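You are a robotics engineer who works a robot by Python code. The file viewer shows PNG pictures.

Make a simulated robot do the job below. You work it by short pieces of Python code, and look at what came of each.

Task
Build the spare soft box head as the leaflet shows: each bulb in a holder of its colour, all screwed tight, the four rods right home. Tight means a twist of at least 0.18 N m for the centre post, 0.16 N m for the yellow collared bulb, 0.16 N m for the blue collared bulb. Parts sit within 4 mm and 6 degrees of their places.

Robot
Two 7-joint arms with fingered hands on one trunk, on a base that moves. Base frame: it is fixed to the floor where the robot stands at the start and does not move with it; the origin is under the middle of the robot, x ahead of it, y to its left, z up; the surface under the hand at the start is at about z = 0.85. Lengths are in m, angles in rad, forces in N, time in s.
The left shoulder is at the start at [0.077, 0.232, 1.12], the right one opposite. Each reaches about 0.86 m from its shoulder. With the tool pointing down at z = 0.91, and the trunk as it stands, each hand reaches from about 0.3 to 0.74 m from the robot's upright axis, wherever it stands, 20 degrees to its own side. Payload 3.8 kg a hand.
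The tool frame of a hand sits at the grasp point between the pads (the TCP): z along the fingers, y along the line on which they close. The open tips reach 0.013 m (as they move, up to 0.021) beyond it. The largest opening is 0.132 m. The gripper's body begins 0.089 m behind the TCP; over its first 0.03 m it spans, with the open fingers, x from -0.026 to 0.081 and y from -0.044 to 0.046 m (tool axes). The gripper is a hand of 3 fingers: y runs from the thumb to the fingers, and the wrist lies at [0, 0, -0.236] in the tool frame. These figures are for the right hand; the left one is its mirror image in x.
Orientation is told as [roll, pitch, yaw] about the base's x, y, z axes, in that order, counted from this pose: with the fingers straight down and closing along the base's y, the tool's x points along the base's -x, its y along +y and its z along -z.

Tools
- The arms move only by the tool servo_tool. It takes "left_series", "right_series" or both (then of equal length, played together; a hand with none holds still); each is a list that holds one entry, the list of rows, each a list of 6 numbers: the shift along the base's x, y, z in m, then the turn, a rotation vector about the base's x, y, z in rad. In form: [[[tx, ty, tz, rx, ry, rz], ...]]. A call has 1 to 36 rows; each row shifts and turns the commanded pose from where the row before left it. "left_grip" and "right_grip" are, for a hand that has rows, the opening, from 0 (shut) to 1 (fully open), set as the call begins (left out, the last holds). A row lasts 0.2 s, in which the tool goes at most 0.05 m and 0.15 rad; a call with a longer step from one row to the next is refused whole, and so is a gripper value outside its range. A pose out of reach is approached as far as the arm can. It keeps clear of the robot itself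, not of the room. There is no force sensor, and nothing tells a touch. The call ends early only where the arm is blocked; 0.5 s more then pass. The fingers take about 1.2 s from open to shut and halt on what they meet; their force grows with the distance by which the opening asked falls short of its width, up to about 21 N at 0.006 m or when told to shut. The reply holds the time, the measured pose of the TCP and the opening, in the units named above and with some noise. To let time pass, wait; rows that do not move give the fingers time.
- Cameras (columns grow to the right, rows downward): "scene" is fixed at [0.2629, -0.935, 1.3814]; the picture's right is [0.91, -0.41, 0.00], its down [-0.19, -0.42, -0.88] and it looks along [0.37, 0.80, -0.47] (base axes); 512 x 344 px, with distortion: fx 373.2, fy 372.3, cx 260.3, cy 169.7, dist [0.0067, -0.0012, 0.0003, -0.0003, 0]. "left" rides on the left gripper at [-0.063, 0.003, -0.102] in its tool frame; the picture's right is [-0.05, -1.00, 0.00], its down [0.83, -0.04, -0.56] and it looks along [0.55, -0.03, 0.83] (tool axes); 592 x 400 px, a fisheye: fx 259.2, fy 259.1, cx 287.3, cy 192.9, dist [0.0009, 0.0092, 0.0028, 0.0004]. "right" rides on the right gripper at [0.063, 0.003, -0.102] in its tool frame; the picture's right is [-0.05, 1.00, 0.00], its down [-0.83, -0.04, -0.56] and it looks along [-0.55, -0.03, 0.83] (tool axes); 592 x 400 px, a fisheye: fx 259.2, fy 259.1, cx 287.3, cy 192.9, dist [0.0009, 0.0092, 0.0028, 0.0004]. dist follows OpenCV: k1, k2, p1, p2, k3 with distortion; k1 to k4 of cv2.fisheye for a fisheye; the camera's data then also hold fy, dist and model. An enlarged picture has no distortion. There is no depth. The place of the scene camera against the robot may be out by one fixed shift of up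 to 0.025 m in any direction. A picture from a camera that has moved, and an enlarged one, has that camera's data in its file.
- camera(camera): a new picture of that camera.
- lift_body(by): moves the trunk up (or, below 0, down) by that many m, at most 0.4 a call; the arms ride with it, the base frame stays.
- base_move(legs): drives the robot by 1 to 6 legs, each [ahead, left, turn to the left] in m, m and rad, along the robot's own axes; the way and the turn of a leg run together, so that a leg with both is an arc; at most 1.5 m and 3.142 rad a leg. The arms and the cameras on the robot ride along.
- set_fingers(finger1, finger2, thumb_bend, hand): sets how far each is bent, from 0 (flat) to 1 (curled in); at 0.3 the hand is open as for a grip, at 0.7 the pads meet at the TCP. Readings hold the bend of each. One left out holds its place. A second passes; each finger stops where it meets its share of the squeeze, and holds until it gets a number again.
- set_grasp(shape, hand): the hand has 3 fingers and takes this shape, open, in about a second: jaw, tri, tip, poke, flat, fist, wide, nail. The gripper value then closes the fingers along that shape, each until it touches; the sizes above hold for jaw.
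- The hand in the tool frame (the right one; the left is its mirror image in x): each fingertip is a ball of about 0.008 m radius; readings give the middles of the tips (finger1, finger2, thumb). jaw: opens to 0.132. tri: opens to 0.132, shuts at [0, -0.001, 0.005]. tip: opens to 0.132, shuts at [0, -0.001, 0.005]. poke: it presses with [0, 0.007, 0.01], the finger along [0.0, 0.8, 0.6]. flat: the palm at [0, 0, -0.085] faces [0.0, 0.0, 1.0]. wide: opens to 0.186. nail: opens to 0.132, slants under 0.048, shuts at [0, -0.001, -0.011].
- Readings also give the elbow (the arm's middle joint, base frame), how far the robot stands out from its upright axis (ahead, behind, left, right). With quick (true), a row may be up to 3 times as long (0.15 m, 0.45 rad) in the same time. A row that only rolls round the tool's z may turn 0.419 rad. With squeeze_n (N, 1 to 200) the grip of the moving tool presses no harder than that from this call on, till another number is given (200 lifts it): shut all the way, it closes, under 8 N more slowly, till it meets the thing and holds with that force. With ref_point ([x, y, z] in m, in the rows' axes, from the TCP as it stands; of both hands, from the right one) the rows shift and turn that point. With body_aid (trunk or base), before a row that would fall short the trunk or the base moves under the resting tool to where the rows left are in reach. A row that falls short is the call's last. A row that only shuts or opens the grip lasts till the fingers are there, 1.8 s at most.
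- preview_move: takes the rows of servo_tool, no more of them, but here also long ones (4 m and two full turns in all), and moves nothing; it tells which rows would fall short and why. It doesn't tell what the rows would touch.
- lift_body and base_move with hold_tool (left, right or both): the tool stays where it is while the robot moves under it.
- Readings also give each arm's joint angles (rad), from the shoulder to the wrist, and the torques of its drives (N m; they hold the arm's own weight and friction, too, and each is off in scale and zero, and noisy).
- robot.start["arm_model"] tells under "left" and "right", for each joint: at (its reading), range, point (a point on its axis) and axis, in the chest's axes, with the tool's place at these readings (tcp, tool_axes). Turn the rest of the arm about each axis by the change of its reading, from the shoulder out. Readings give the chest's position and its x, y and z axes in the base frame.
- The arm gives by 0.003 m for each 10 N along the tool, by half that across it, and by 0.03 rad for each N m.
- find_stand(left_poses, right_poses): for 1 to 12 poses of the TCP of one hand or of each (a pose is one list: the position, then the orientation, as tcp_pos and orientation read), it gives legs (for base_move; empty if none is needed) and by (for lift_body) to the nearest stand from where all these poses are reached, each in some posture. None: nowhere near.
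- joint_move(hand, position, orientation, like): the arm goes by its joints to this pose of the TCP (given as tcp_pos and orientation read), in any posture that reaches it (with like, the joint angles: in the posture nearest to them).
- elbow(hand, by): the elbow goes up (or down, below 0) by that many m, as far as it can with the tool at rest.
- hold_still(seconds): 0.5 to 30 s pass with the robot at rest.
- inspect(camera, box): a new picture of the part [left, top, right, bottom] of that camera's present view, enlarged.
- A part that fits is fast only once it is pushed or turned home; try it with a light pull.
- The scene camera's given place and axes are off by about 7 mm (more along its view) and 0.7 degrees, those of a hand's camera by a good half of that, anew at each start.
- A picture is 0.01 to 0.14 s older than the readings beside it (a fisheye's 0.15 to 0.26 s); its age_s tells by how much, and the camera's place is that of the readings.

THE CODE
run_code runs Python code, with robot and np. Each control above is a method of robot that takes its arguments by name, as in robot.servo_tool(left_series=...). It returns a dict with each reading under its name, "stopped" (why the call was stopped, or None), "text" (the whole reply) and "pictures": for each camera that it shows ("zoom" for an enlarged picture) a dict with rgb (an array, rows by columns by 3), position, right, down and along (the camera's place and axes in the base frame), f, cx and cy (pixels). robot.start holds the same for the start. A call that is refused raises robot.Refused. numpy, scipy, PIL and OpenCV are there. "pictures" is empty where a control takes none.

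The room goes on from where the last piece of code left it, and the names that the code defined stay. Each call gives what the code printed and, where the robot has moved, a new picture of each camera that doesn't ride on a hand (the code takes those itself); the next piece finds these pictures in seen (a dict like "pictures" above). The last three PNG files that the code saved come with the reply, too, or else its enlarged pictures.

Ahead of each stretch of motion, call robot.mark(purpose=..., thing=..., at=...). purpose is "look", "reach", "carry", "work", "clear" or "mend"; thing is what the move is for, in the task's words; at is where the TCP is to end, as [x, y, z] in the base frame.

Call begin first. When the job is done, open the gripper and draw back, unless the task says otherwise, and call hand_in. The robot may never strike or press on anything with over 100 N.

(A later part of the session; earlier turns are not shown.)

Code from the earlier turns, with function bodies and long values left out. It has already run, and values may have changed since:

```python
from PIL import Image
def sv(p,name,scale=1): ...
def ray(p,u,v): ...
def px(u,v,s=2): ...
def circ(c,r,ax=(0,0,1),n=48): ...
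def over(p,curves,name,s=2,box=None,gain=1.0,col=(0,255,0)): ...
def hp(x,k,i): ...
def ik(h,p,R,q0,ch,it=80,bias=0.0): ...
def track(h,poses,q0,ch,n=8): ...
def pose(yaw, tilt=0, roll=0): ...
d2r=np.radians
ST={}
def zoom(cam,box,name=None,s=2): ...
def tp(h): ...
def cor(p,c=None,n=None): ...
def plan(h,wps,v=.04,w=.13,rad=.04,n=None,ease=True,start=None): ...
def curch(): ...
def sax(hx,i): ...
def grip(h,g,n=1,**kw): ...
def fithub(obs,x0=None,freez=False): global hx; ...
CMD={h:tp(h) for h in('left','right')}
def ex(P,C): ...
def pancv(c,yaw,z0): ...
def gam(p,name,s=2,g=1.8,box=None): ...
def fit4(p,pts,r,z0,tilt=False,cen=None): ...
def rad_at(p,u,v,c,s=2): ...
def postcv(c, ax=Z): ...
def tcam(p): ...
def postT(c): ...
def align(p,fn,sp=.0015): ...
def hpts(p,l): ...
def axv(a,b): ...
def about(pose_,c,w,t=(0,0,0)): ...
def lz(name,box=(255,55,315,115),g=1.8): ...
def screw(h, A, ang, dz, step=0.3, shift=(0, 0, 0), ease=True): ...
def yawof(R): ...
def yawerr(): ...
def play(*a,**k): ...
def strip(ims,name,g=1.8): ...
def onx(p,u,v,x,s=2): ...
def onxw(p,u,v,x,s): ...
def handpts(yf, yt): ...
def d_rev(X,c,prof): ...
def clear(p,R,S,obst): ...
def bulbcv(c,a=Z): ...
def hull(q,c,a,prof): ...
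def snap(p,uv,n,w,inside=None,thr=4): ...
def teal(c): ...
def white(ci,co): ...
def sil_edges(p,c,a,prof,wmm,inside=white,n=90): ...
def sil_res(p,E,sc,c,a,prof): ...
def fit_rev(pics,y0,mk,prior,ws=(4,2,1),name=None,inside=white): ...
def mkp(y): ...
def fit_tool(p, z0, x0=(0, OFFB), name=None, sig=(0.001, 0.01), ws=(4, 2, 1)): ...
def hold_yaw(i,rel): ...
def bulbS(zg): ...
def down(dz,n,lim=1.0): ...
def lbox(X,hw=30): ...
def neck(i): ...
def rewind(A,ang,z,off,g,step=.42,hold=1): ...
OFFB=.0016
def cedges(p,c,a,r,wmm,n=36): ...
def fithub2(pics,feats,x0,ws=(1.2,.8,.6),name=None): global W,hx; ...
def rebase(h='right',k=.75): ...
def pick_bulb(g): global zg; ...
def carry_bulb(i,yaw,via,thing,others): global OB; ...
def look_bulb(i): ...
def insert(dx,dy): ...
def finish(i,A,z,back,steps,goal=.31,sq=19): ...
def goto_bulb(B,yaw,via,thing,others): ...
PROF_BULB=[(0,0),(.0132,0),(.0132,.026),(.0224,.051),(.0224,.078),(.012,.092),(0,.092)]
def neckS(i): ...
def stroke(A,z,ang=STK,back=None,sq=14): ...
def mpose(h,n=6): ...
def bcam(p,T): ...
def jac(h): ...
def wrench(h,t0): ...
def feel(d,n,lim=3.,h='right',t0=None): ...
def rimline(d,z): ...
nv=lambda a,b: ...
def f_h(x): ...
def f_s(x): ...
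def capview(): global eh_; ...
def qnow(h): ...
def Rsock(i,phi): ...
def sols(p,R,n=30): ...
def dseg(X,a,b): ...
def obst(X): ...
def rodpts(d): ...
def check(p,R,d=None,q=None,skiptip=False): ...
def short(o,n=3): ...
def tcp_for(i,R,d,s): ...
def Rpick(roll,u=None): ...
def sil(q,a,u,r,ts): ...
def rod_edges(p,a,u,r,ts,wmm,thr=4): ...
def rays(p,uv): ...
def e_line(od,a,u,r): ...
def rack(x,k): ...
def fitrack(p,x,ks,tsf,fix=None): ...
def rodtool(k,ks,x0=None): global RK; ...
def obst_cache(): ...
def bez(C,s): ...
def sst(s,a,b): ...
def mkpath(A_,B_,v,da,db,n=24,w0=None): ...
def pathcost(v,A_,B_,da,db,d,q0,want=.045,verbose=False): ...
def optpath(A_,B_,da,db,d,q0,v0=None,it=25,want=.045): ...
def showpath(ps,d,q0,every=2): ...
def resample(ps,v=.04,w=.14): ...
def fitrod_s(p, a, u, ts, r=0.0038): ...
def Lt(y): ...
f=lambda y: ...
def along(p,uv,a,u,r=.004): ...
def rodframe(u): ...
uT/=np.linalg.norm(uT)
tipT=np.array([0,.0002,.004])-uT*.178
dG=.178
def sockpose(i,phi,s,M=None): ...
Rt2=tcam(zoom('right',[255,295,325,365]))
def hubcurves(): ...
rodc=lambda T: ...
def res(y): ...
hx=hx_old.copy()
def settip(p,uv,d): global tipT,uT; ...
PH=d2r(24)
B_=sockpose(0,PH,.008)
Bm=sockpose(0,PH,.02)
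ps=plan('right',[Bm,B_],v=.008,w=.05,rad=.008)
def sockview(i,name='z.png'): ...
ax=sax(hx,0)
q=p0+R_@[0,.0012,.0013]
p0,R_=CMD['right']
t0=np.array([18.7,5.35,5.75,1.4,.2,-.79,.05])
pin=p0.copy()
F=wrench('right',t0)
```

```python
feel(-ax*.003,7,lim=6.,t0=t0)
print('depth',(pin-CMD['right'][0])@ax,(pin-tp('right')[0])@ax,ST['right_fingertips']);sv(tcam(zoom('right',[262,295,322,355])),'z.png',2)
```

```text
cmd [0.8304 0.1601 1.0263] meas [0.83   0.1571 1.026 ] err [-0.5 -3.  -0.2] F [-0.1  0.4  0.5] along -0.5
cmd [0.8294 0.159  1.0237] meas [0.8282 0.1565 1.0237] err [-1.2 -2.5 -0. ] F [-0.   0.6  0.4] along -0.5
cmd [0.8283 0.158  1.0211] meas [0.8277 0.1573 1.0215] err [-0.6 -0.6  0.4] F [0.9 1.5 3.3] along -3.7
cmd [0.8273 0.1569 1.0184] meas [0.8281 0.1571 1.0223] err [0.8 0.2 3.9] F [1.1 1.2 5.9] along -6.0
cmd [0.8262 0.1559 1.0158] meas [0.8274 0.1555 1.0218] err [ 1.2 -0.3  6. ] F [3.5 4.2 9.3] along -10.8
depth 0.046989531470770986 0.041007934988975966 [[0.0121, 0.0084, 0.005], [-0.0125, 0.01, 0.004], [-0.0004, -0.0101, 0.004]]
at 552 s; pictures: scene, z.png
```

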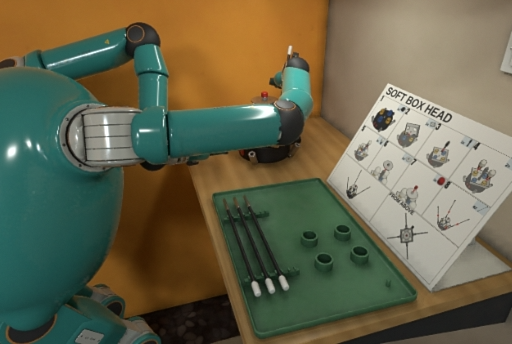

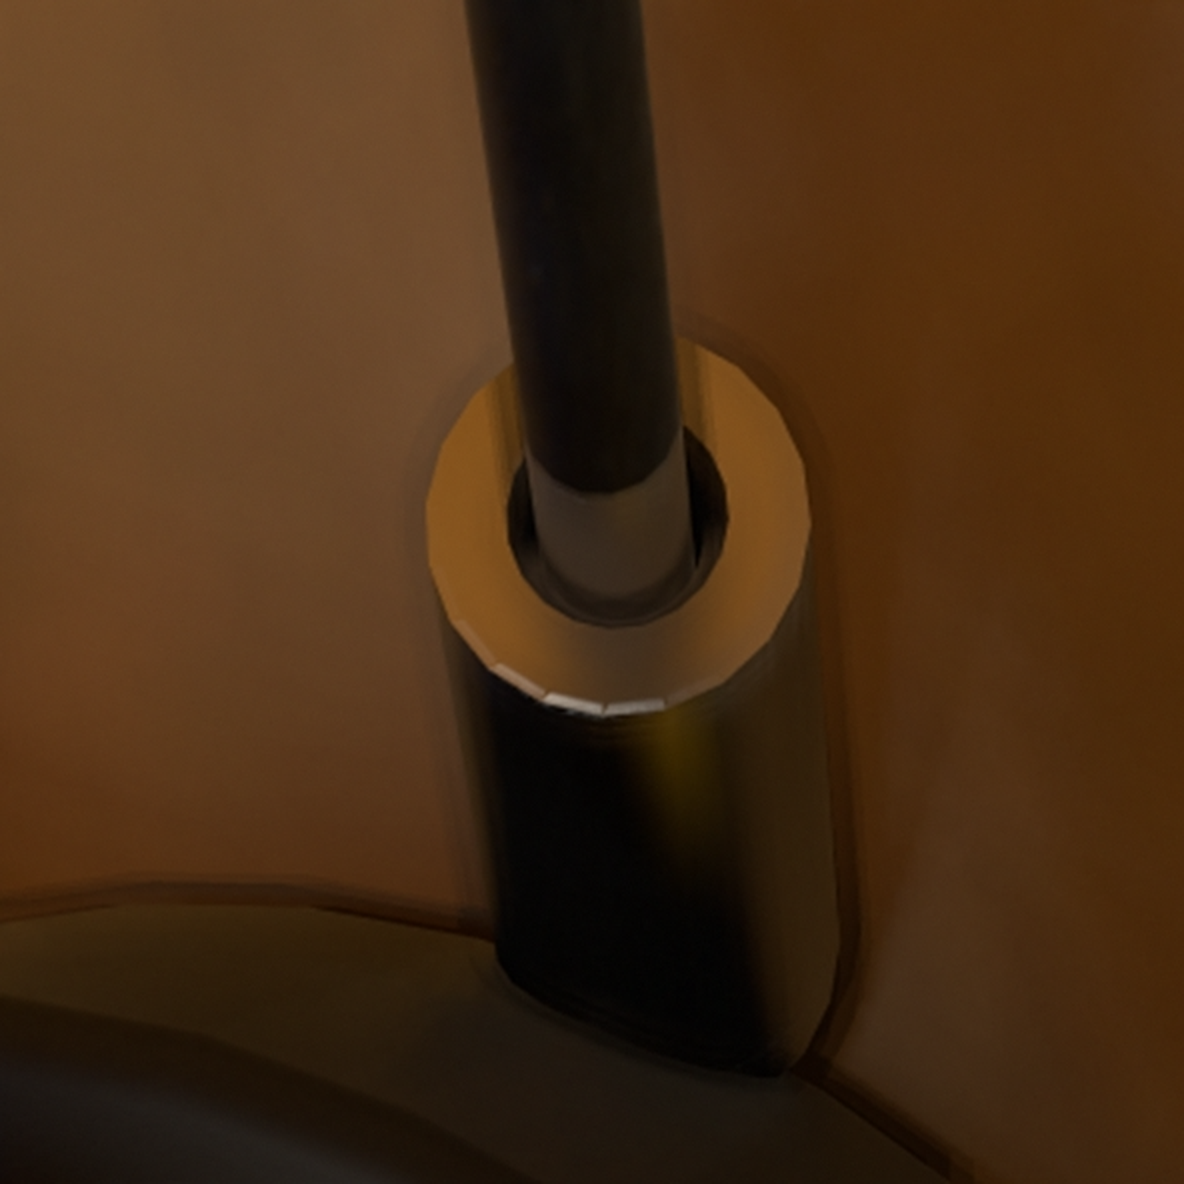

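```python
a=zoom('scene',[392,218,422,252]);b=zoom('scene',[338,178,368,205])
over(a,[],'a.png',2,gain=1.2);over(b,[],'b.png',2,gain=1.2)
c=zoom('scene',[280,138,306,164]);M=hp(hx,'M',3);a3=sax(hx,3)
over(c,[circ(M-a3*s,.0097,a3) for s in(0,.04,.045,.05)],'s.png',2,gain=1.7)
```

```text
at 555 s; pictures: a.png, b.png, s.png
```

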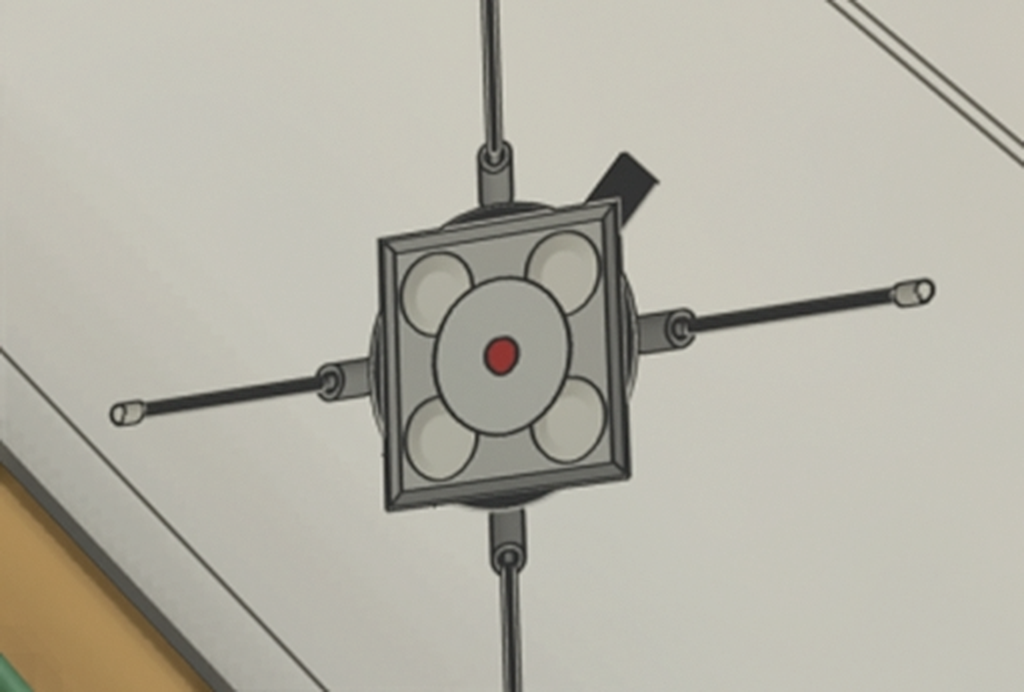

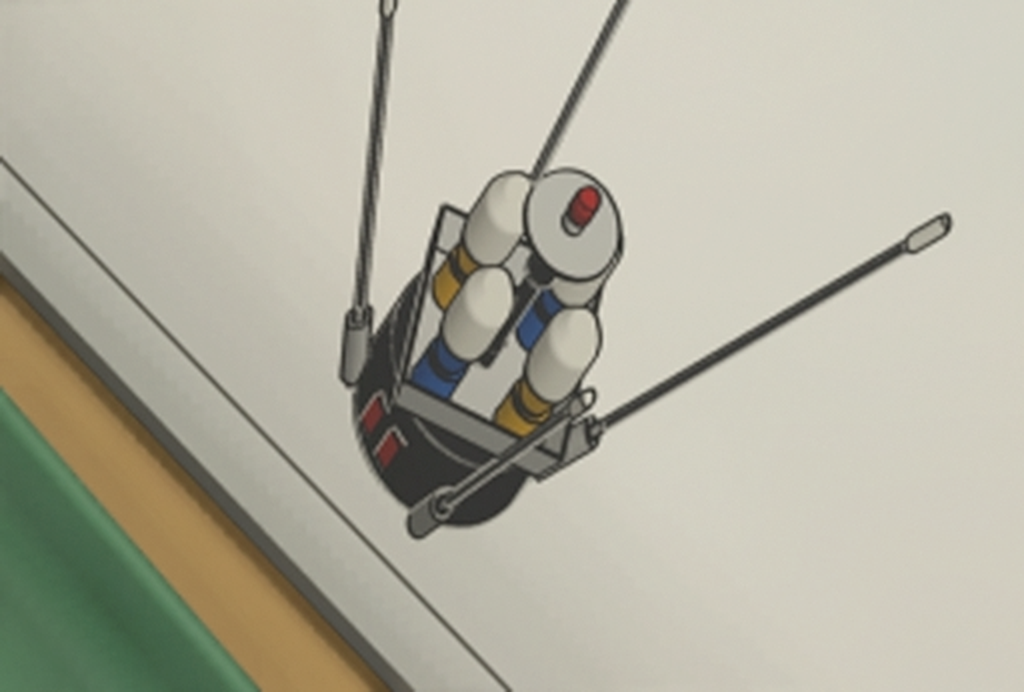

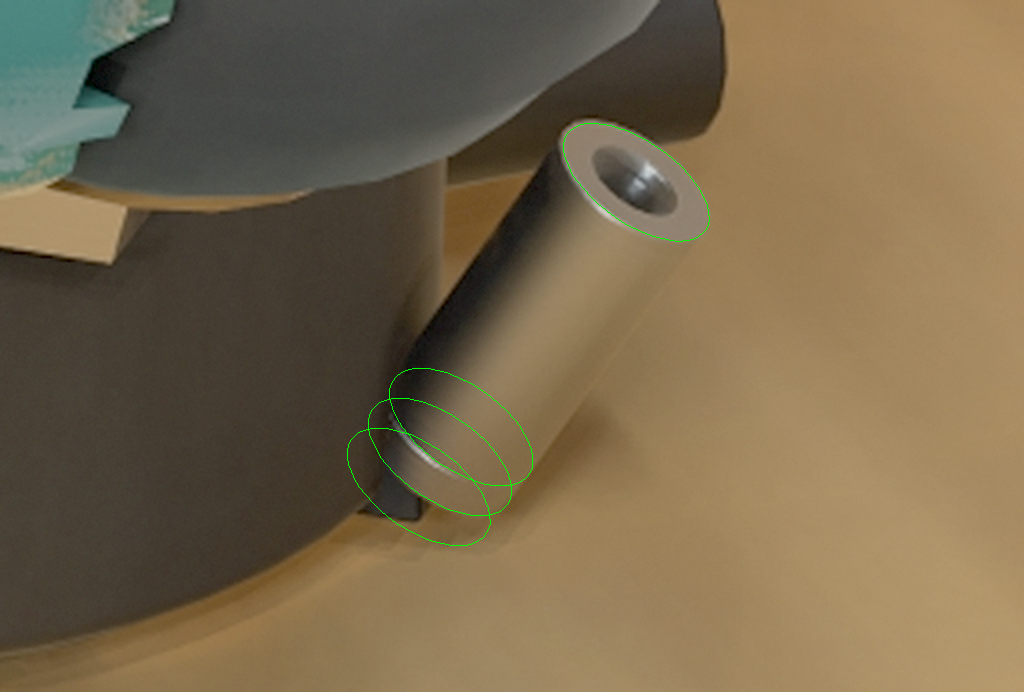

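```python
box=[262,295,322,355];z1=zoom('right',box)['rgb']
p0,R_=CMD['right'];play(right=plan('right',[(p0+ax*.0065,R_)],v=.004),show=False);print(wrench('right',t0)[:3]@ax,(pin-tp('right')[0])@ax)
feel(ax*.001,3,lim=2.5,t0=t0)
z2=zoom('right',box)['rgb'];strip([z1,z2],'z.png',1.8)
```

```text
1.2914649075240607 0.0402729050279125
cmd [0.8289 0.1585 1.0224] meas [0.8286 0.1568 1.0228] err [-0.2 -1.7  0.4] F [0.4 1.3 0.6] along 1.1
cmd [0.8292 0.1589 1.0232] meas [0.8293 0.1575 1.0232] err [ 0.1 -1.3 -0.1] F [ 0.3  1.3 -0.4] along 0.2
cmd [0.8296 0.1592 1.0241] meas [0.8295 0.1573 1.0238] err [-0.1 -1.9 -0.3] F [-0.2  0.5  0.2] along 0.2
at 562 s; pictures: scene, z.png
```

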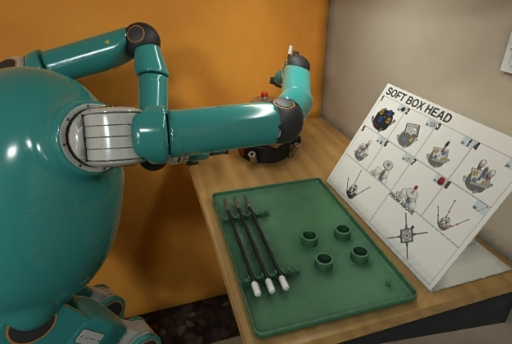

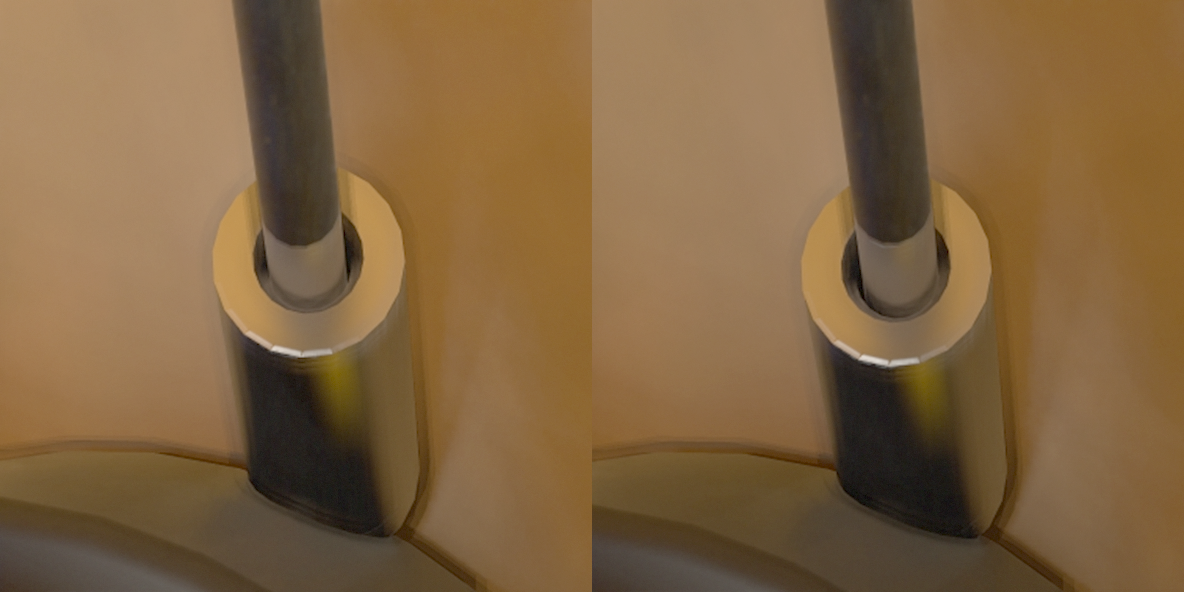

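```python
p0,R_=CMD['right'];play(right=plan('right',[(p0-ax*.008,R_)],v=.004),right_grip=0,squeeze_n=200,show=False);print(wrench('right',t0)[:3]@ax,(pin-tp('right')[0])@ax)
z1=zoom('right',box)['rgb']
feel(-ax*.003,3,lim=19,t0=t0)
print((pin-CMD['right'][0])@ax,(pin-tp('right')[0])@ax,ST['right_fingertips'])
z2=zoom('right',box)['rgb'];strip([z1,z2],'z.png',1.8)
```

```text
8.510214087280112 0.041042561335289565
cmd [0.8257 0.1554 1.0145] meas [0.827  0.1561 1.0218] err [1.3 0.8 7.2] F [ 2.9  3.  10.6] along -11.3
cmd [0.8246 0.1543 1.0119] meas [0.8265 0.1561 1.0216] err [1.9 1.8 9.6] F [ 5.   5.9 13.3] along -15.4
cmd [0.8236 0.1533 1.0093] meas [0.8254 0.1564 1.0212] err [ 1.8  3.1 11.8] F [ 6.3  6.3 16.4] along -18.7
0.054489531470770874 0.04104730205629519 [[0.0108, 0.0092, 0.004], [-0.0121, 0.0104, 0.0052], [-0.001, -0.0097, 0.0031]]
at 569 s; pictures: scene, z.png
```

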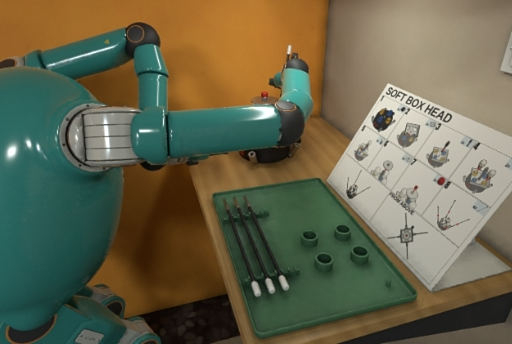

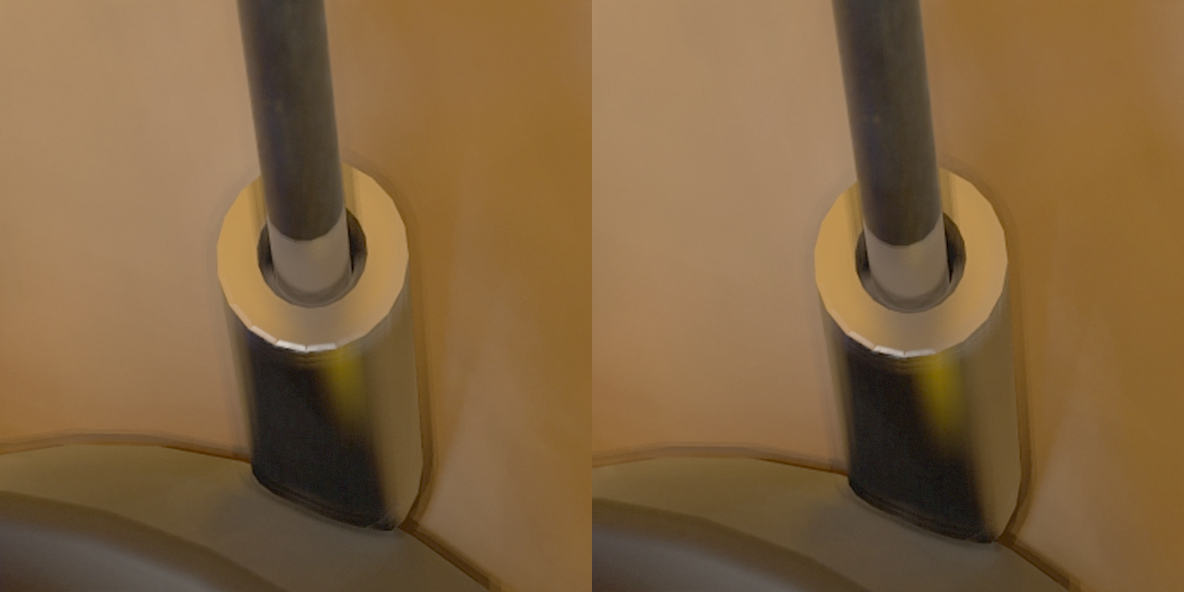

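```python
ims=[]
for i in range(4):
    p=zoom('left',lbox(hp(hx,'H',i)+[0,0,.004],20 if i in(2,3) else 16));ims.append(np.asarray(p['rgb']))
Image.fromarray((255*(np.vstack([np.hstack(ims[:2]),np.hstack(ims[2:])])/255.)**(1/1.9)).astype('uint8')).save('n.png')
Lz=zoom('left',[200,0,400,130]);over(Lz,[circ(np.r_[hp(hx,'H',i)[:2],z_],r_) for i in range(4) for z_,r_ in((.9364,.0179),(1.0035,.012))],'lz.png',2,gain=1.5)
```

```text
at 575 s; pictures: n.png, lz.png
```

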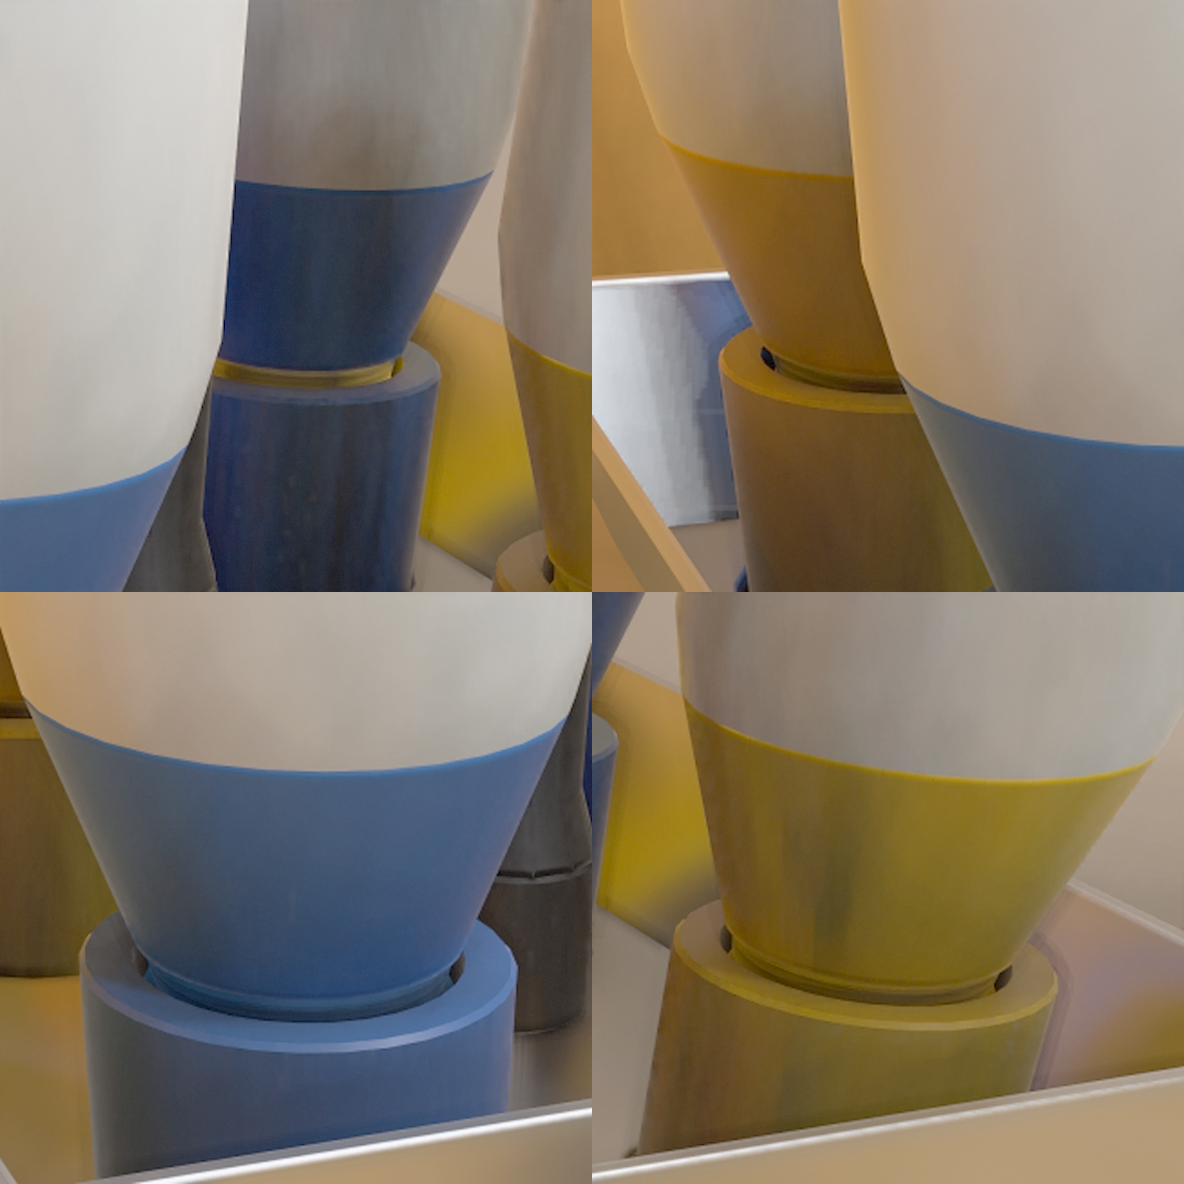

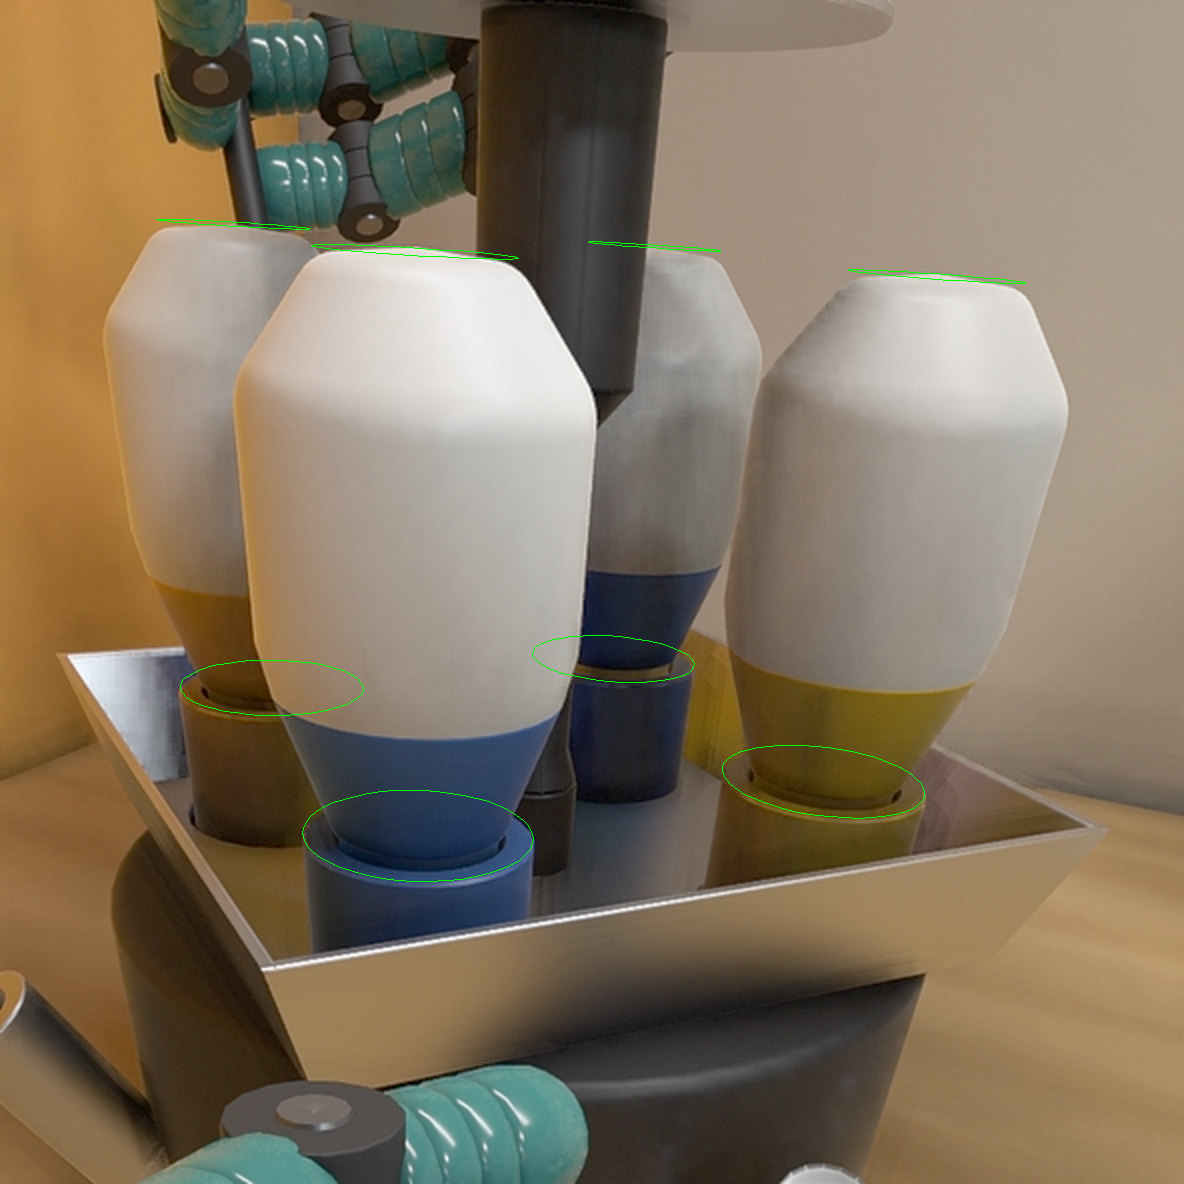

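```python
DONE=[0]
PROF_DISC=[(0,0),(.042,0),(.042,.002),(.01,.002),(.01,.024),(0,.024)]
def bulbpose(i,dy,z=.988):
    R=pose(hx[2]+i*np.pi/2+d2r(dy));return np.r_[hp(hx,'H',i)[:2],z]-R[:,1]*OFFB,R
for i in(3,2):
    ob=[(np.r_[hx[:2],1.026],PROF_DISC)]+[(np.r_[hp(hx,'H',j)[:2],.9115],PROF_BULB) for j in range(4) if j!=i]
    for dy,yf in((6,.036),(6,.03),(0,.03),(-15,.03),(-15,.036),(-22,.03),(-22,.036)):
        print(i,dy,yf,np.round(np.min([clear(*bulbpose(i,dy,z),handpts(yf,yf+.001),ob) for z in(.988,1.0,1.02,1.04)],0)*1e3))
p0,R_=CMD['right'];pr=p0+ax*.012
A_=(pr-R_[:,2]*.03+ax*.015,R_);B_=bulbpose(3,4,1.075)
q1=track('right',[A_],qnow('right'),curch())[0][0];obst_cache()
vv=np.r_[0,0,.05,0,0,.05,np.zeros(6)];pth=mkpath(A_,B_,vv,-R_[:,2]*.05+ax*.02,np.array([0,0,.03]),n=24);HS=handpts(.036,.037);showpath(pth,None,q1,3);HS=handpts(.0125,.0135)
```

```text
3 6 0.036 [ 4. 11. 69. 27.]
3 6 0.03 [ 1. 13. 68. 27.]
3 0 0.03 [ 4. 15. 72. 23.]
3 -15 0.03 [ 7. 24. 72. 14.]
3 -15 0.036 [ 9. 24. 73. 13.]
3 -22 0.03 [ 3. 28. 67. 11.]
3 -22 0.036 [ 5. 29. 68.  9.]
2 6 0.036 [ 4. 69. 27. 11.]
2 6 0.03 [ 1. 68. 27. 13.]
2 0 0.03 [ 4. 72. 23. 15.]
2 -15 0.03 [ 7. 72. 14. 24.]
2 -15 0.036 [ 9. 73. 13. 24.]
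2 -22 0.03 [ 3. 67. 11. 28.]
2 -22 0.036 [ 5. 68.  9. 29.]
0 [0.82 0.14 1.05] tip [0.82 0.14 1.05] [ 1.71  1.01 -0.97  1.29 -1.39  0.68 -1.62] 0.0 rod0 31 hub 36 pan 110
3 [0.81 0.11 1.07] tip [0.81 0.11 1.07] [ 1.73  1.08 -0.96  1.36 -1.37  0.75 -1.6 ] 0.0 rod0 54 hub 56 pan 120
6 [0.8  0.09 1.09] tip [0.8  0.09 1.09] [ 1.8   1.12 -0.96  1.37 -1.33  0.92 -1.64] 0.0 hub 67 rod0 77 pan 130
9 [0.78 0.07 1.1 ] tip [0.78 0.07 1.1 ] [ 1.91  1.11 -1.    1.3  -1.3   1.16 -1.73] 0.0 hub 59 rod0 98 pan 138
12 [0.76 0.05 1.1 ] tip [0.76 0.05 1.1 ] [ 2.03  1.06 -1.05  1.21 -1.29  1.42 -1.83] 0.0 hub 46 rod0 118 pan 146
15 [0.74 0.03 1.1 ] tip [0.74 0.03 1.1 ] [ 2.12  1.   -1.12  1.13 -1.31  1.64 -1.93] 0.0 hub 39 rod0 138 pan 150
18 [0.73 0.01 1.1 ] tip [0.73 0.01 1.1 ] [ 2.17  0.97 -1.18  1.13 -1.33  1.8  -1.99] 0.0 hub 37 pan 148 rod0 157
21 [ 0.71 -0.01  1.09] tip [ 0.71 -0.01  1.09] [ 2.18  0.98 -1.21  1.2  -1.34  1.88 -2.01] 0.0 hub 45 pan 140 larm 148
24 [ 0.7  -0.02  1.07] tip [ 0.7  -0.02  1.07] [ 2.16  1.01 -1.22  1.28 -1.34  1.87 -1.99] 0.0 hub 34 pan 124 larm 132
at 575 s; pictures: none, as the robot has not moved
```

```python
robot.mark(purpose='clear',thing='rod',at=A_[0].tolist())
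play(right=plan('right',[(p0+ax*.0115,R_)],v=.006),show=False);print(wrench('right',t0)[:3]@ax)
pr=CMD['right'][0]
play(right=[CMD['right']]*2+[(pr-R_[:,2]*.004,R_)],right_grip=.42,show=False)
z3=zoom('right',box)['rgb'];strip([z2,z3],'z.png',1.8)
B_=bulbpose(3,-4,1.07);pth=[CMD['right']]+mkpath(A_,B_,vv,-R_[:,2]*.05+ax*.02,np.array([0,0,.03]),n=24)
robot.mark(purpose='mend',thing='yellow collared bulb',at=bulbpose(3,-4)[0].tolist())
ps=resample(pth+[bulbpose(3,-4,1.045)],v=.03,w=.13);print(len(ps));play(right=ps)
T=tp('right');Zh=bcam(zoom('right',[150,20,430,280]),T)
over(Zh,[circ(np.r_[hp(hx,'H',3)[:2],.9895],.0224),circ(np.r_[hx[:2],1.0285],.0419)],'r.png',2,gain=1.5)
zoom('scene',[215,30,335,170],'s.png');
```

```text
4.2598809696184015
15
right t 581.5 tcp [ 0.7034 -0.0177  1.0459] err mm [1.2 0.1 0.9] mrad [-3. -1.  1.] w 0.0551 
   q [2.145, 1.035, -1.304, 1.342, -1.319, 1.784, -1.836] tq [16.05, 3.41, 5.44, -0.69, 0.03, -0.07, 0.07] elb [0.5807, -0.2818, 1.2104]
at 583 s; pictures: scene, z.png, r.png, s.png
```

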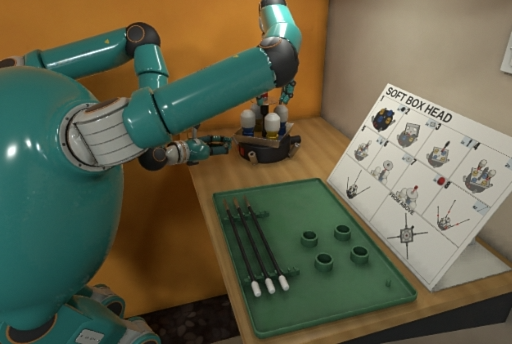

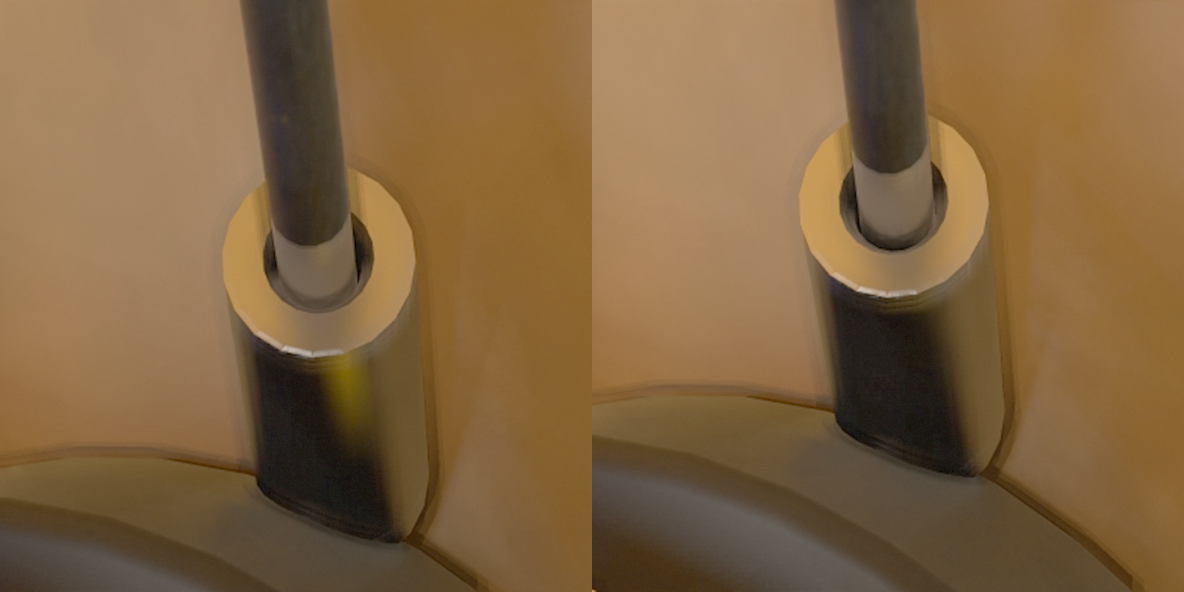

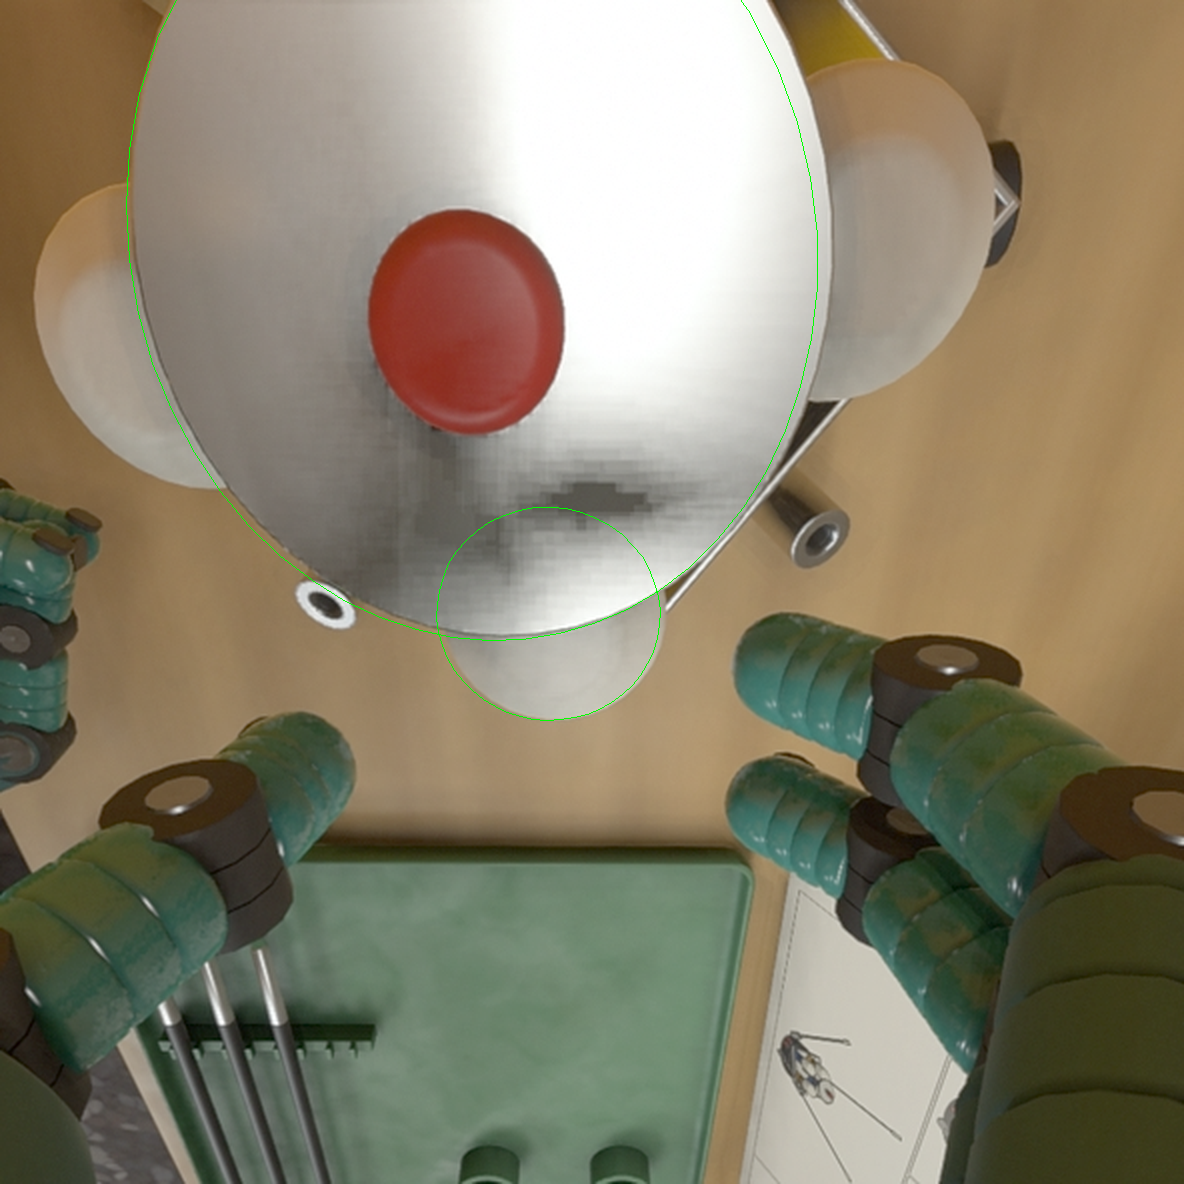

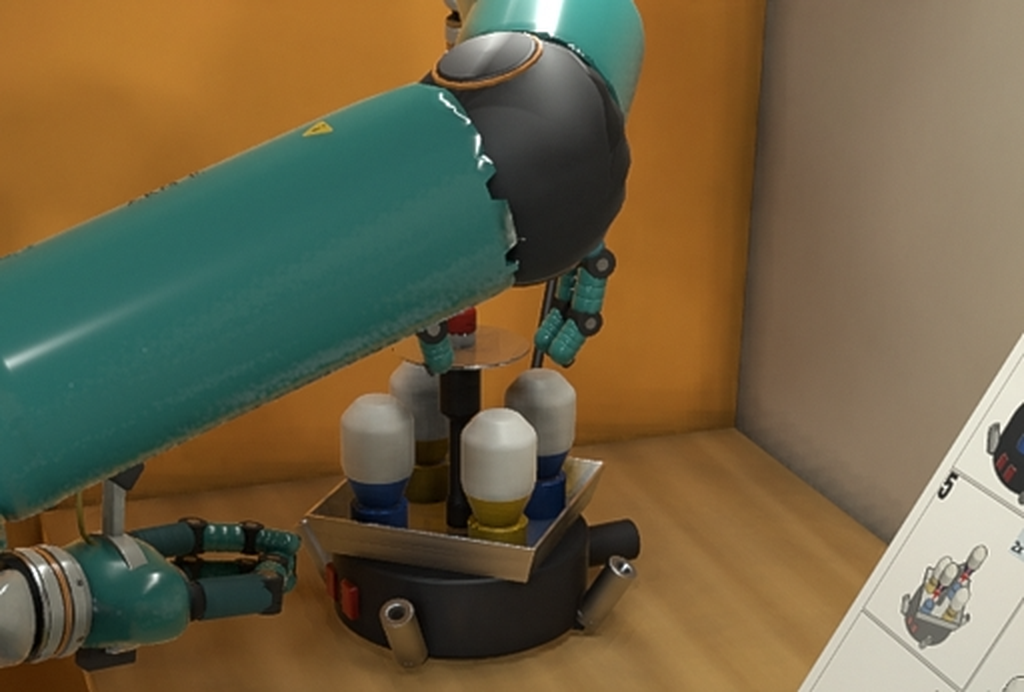

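```python
def retest(i,steps=(.1,.07,.07)):
    rebase(k=.5);B_=bulbpose(i,-4);play(right=plan('right',[B_],v=.02),show=False);A=np.r_[hp(hx,'H',i)[:2],0];t0=ST['right_joint torques'][6];tot=0
    for k,a in enumerate(steps):
        play(right=[CMD['right']]*(3 if k==0 else 0)+screw('right',A,a,0,step=.2),right_grip=0,squeeze_n=19,show=False);tot+=a
        t=ST['right_joint torques'][6];print(round(tot,2),'tq7',t,'idle',t0,'err',np.round((tp('right')[0]-CMD['right'][0])*1e3,1),[f[1] for f in ST['right_fingertips']])
        if t>=.32:break
    return t
retest(3)
zoom('scene',[225,85,305,170],'s.png');
```

```text
0.1 tq7 0.3 idle 0.04 err [-0.6 -0.5  0.1] [0.0263, 0.026, -0.026]
0.17 tq7 0.33 idle 0.04 err [-0.8 -0.9 -0.5] [0.0263, 0.026, -0.026]
at 589 s; pictures: scene, s.png
```

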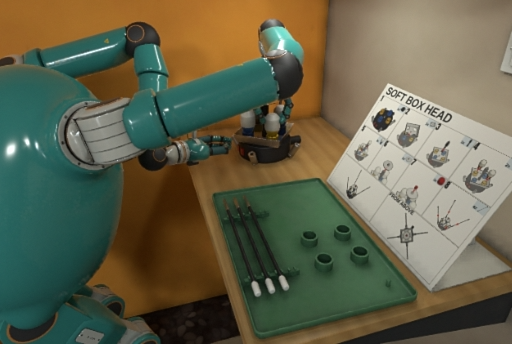

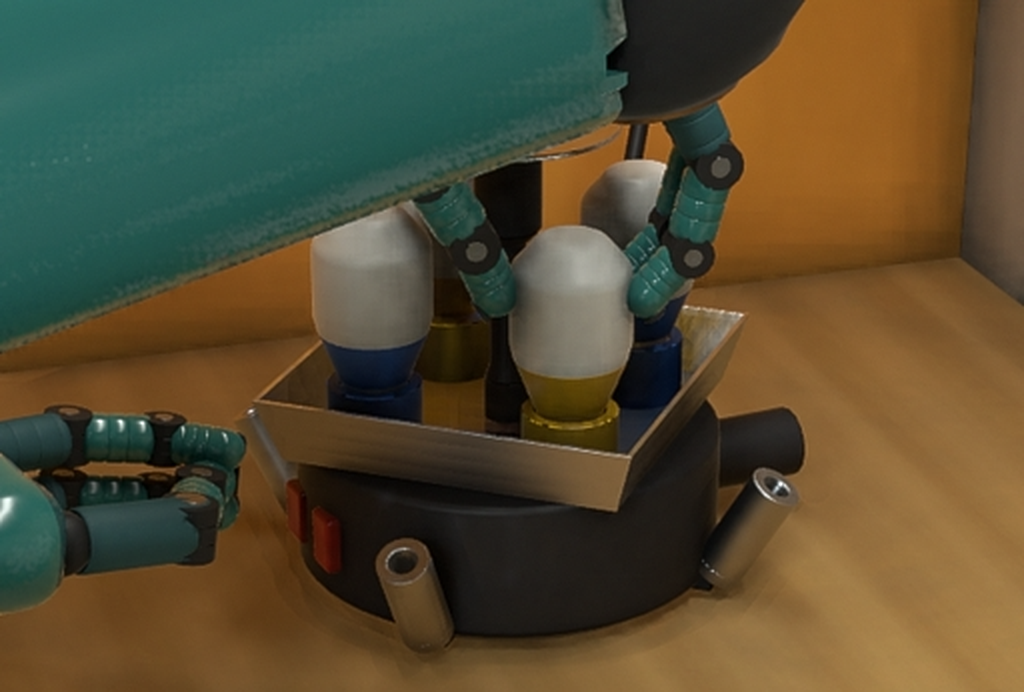

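```python
p0,R_=CMD['right'];robot.mark(purpose='mend',thing='blue collared bulb',at=bulbpose(2,-4)[0].tolist())
mid=bulbpose(2,-4,1.058);mid=about(mid,np.r_[hx[:2],0],[0,0,d2r(42)],np.zeros(3))
ps=[CMD['right']]*2+plan('right',[(np.r_[p0[:2],1.058],R_),mid,bulbpose(2,-4,1.058),bulbpose(2,-4,1.04)],v=.028,w=.14,rad=.014)
HS=handpts(.036,.037);ob=[(np.r_[hx[:2],1.026],PROF_DISC)]+[(np.r_[hp(hx,'H',j)[:2],.9115],PROF_BULB) for j in range(4)]
print(np.round(np.min([clear(p,R,HS,ob) for p,R in ps[2:]],0)*1e3),len(ps));HS=handpts(.0125,.0135)
play(right=ps,right_grip=.42)
T=tp('right');Zh=bcam(zoom('right',[150,20,430,280]),T)
over(Zh,[circ(np.r_[hp(hx,'H',2)[:2],.9895],.0224),circ(np.r_[hx[:2],1.0285],.0419)],'r.png',1,gain=1.5)
retest(2,(.1,.07,.07))
zoom('scene',[225,85,305,170],'s.png',1);
```

```text
[ 9. 25. 44. 18.  8.] 17
right t 594.3 tcp [0.6489 0.0386 1.0389] err mm [-0.3 -0.  -1.1] mrad [-1.  1.  1.] w 0.0553 
   q [2.215, 0.934, -1.4, 1.424, -1.241, 1.689, -0.089] tq [16.24, 3.03, 5.34, -1.54, -0.06, -0.04, 0.02] elb [0.576, -0.2478, 1.2311]
0.1 tq7 0.28 idle 0.03 err [-2.1 -0.4 -0.1] [0.0262, 0.0249, -0.0276]
0.17 tq7 0.35 idle 0.03 err [-2.1 -0.4 -0.2] [0.0262, 0.0249, -0.0276]
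at 599 s; pictures: scene, r.png, s.png
```

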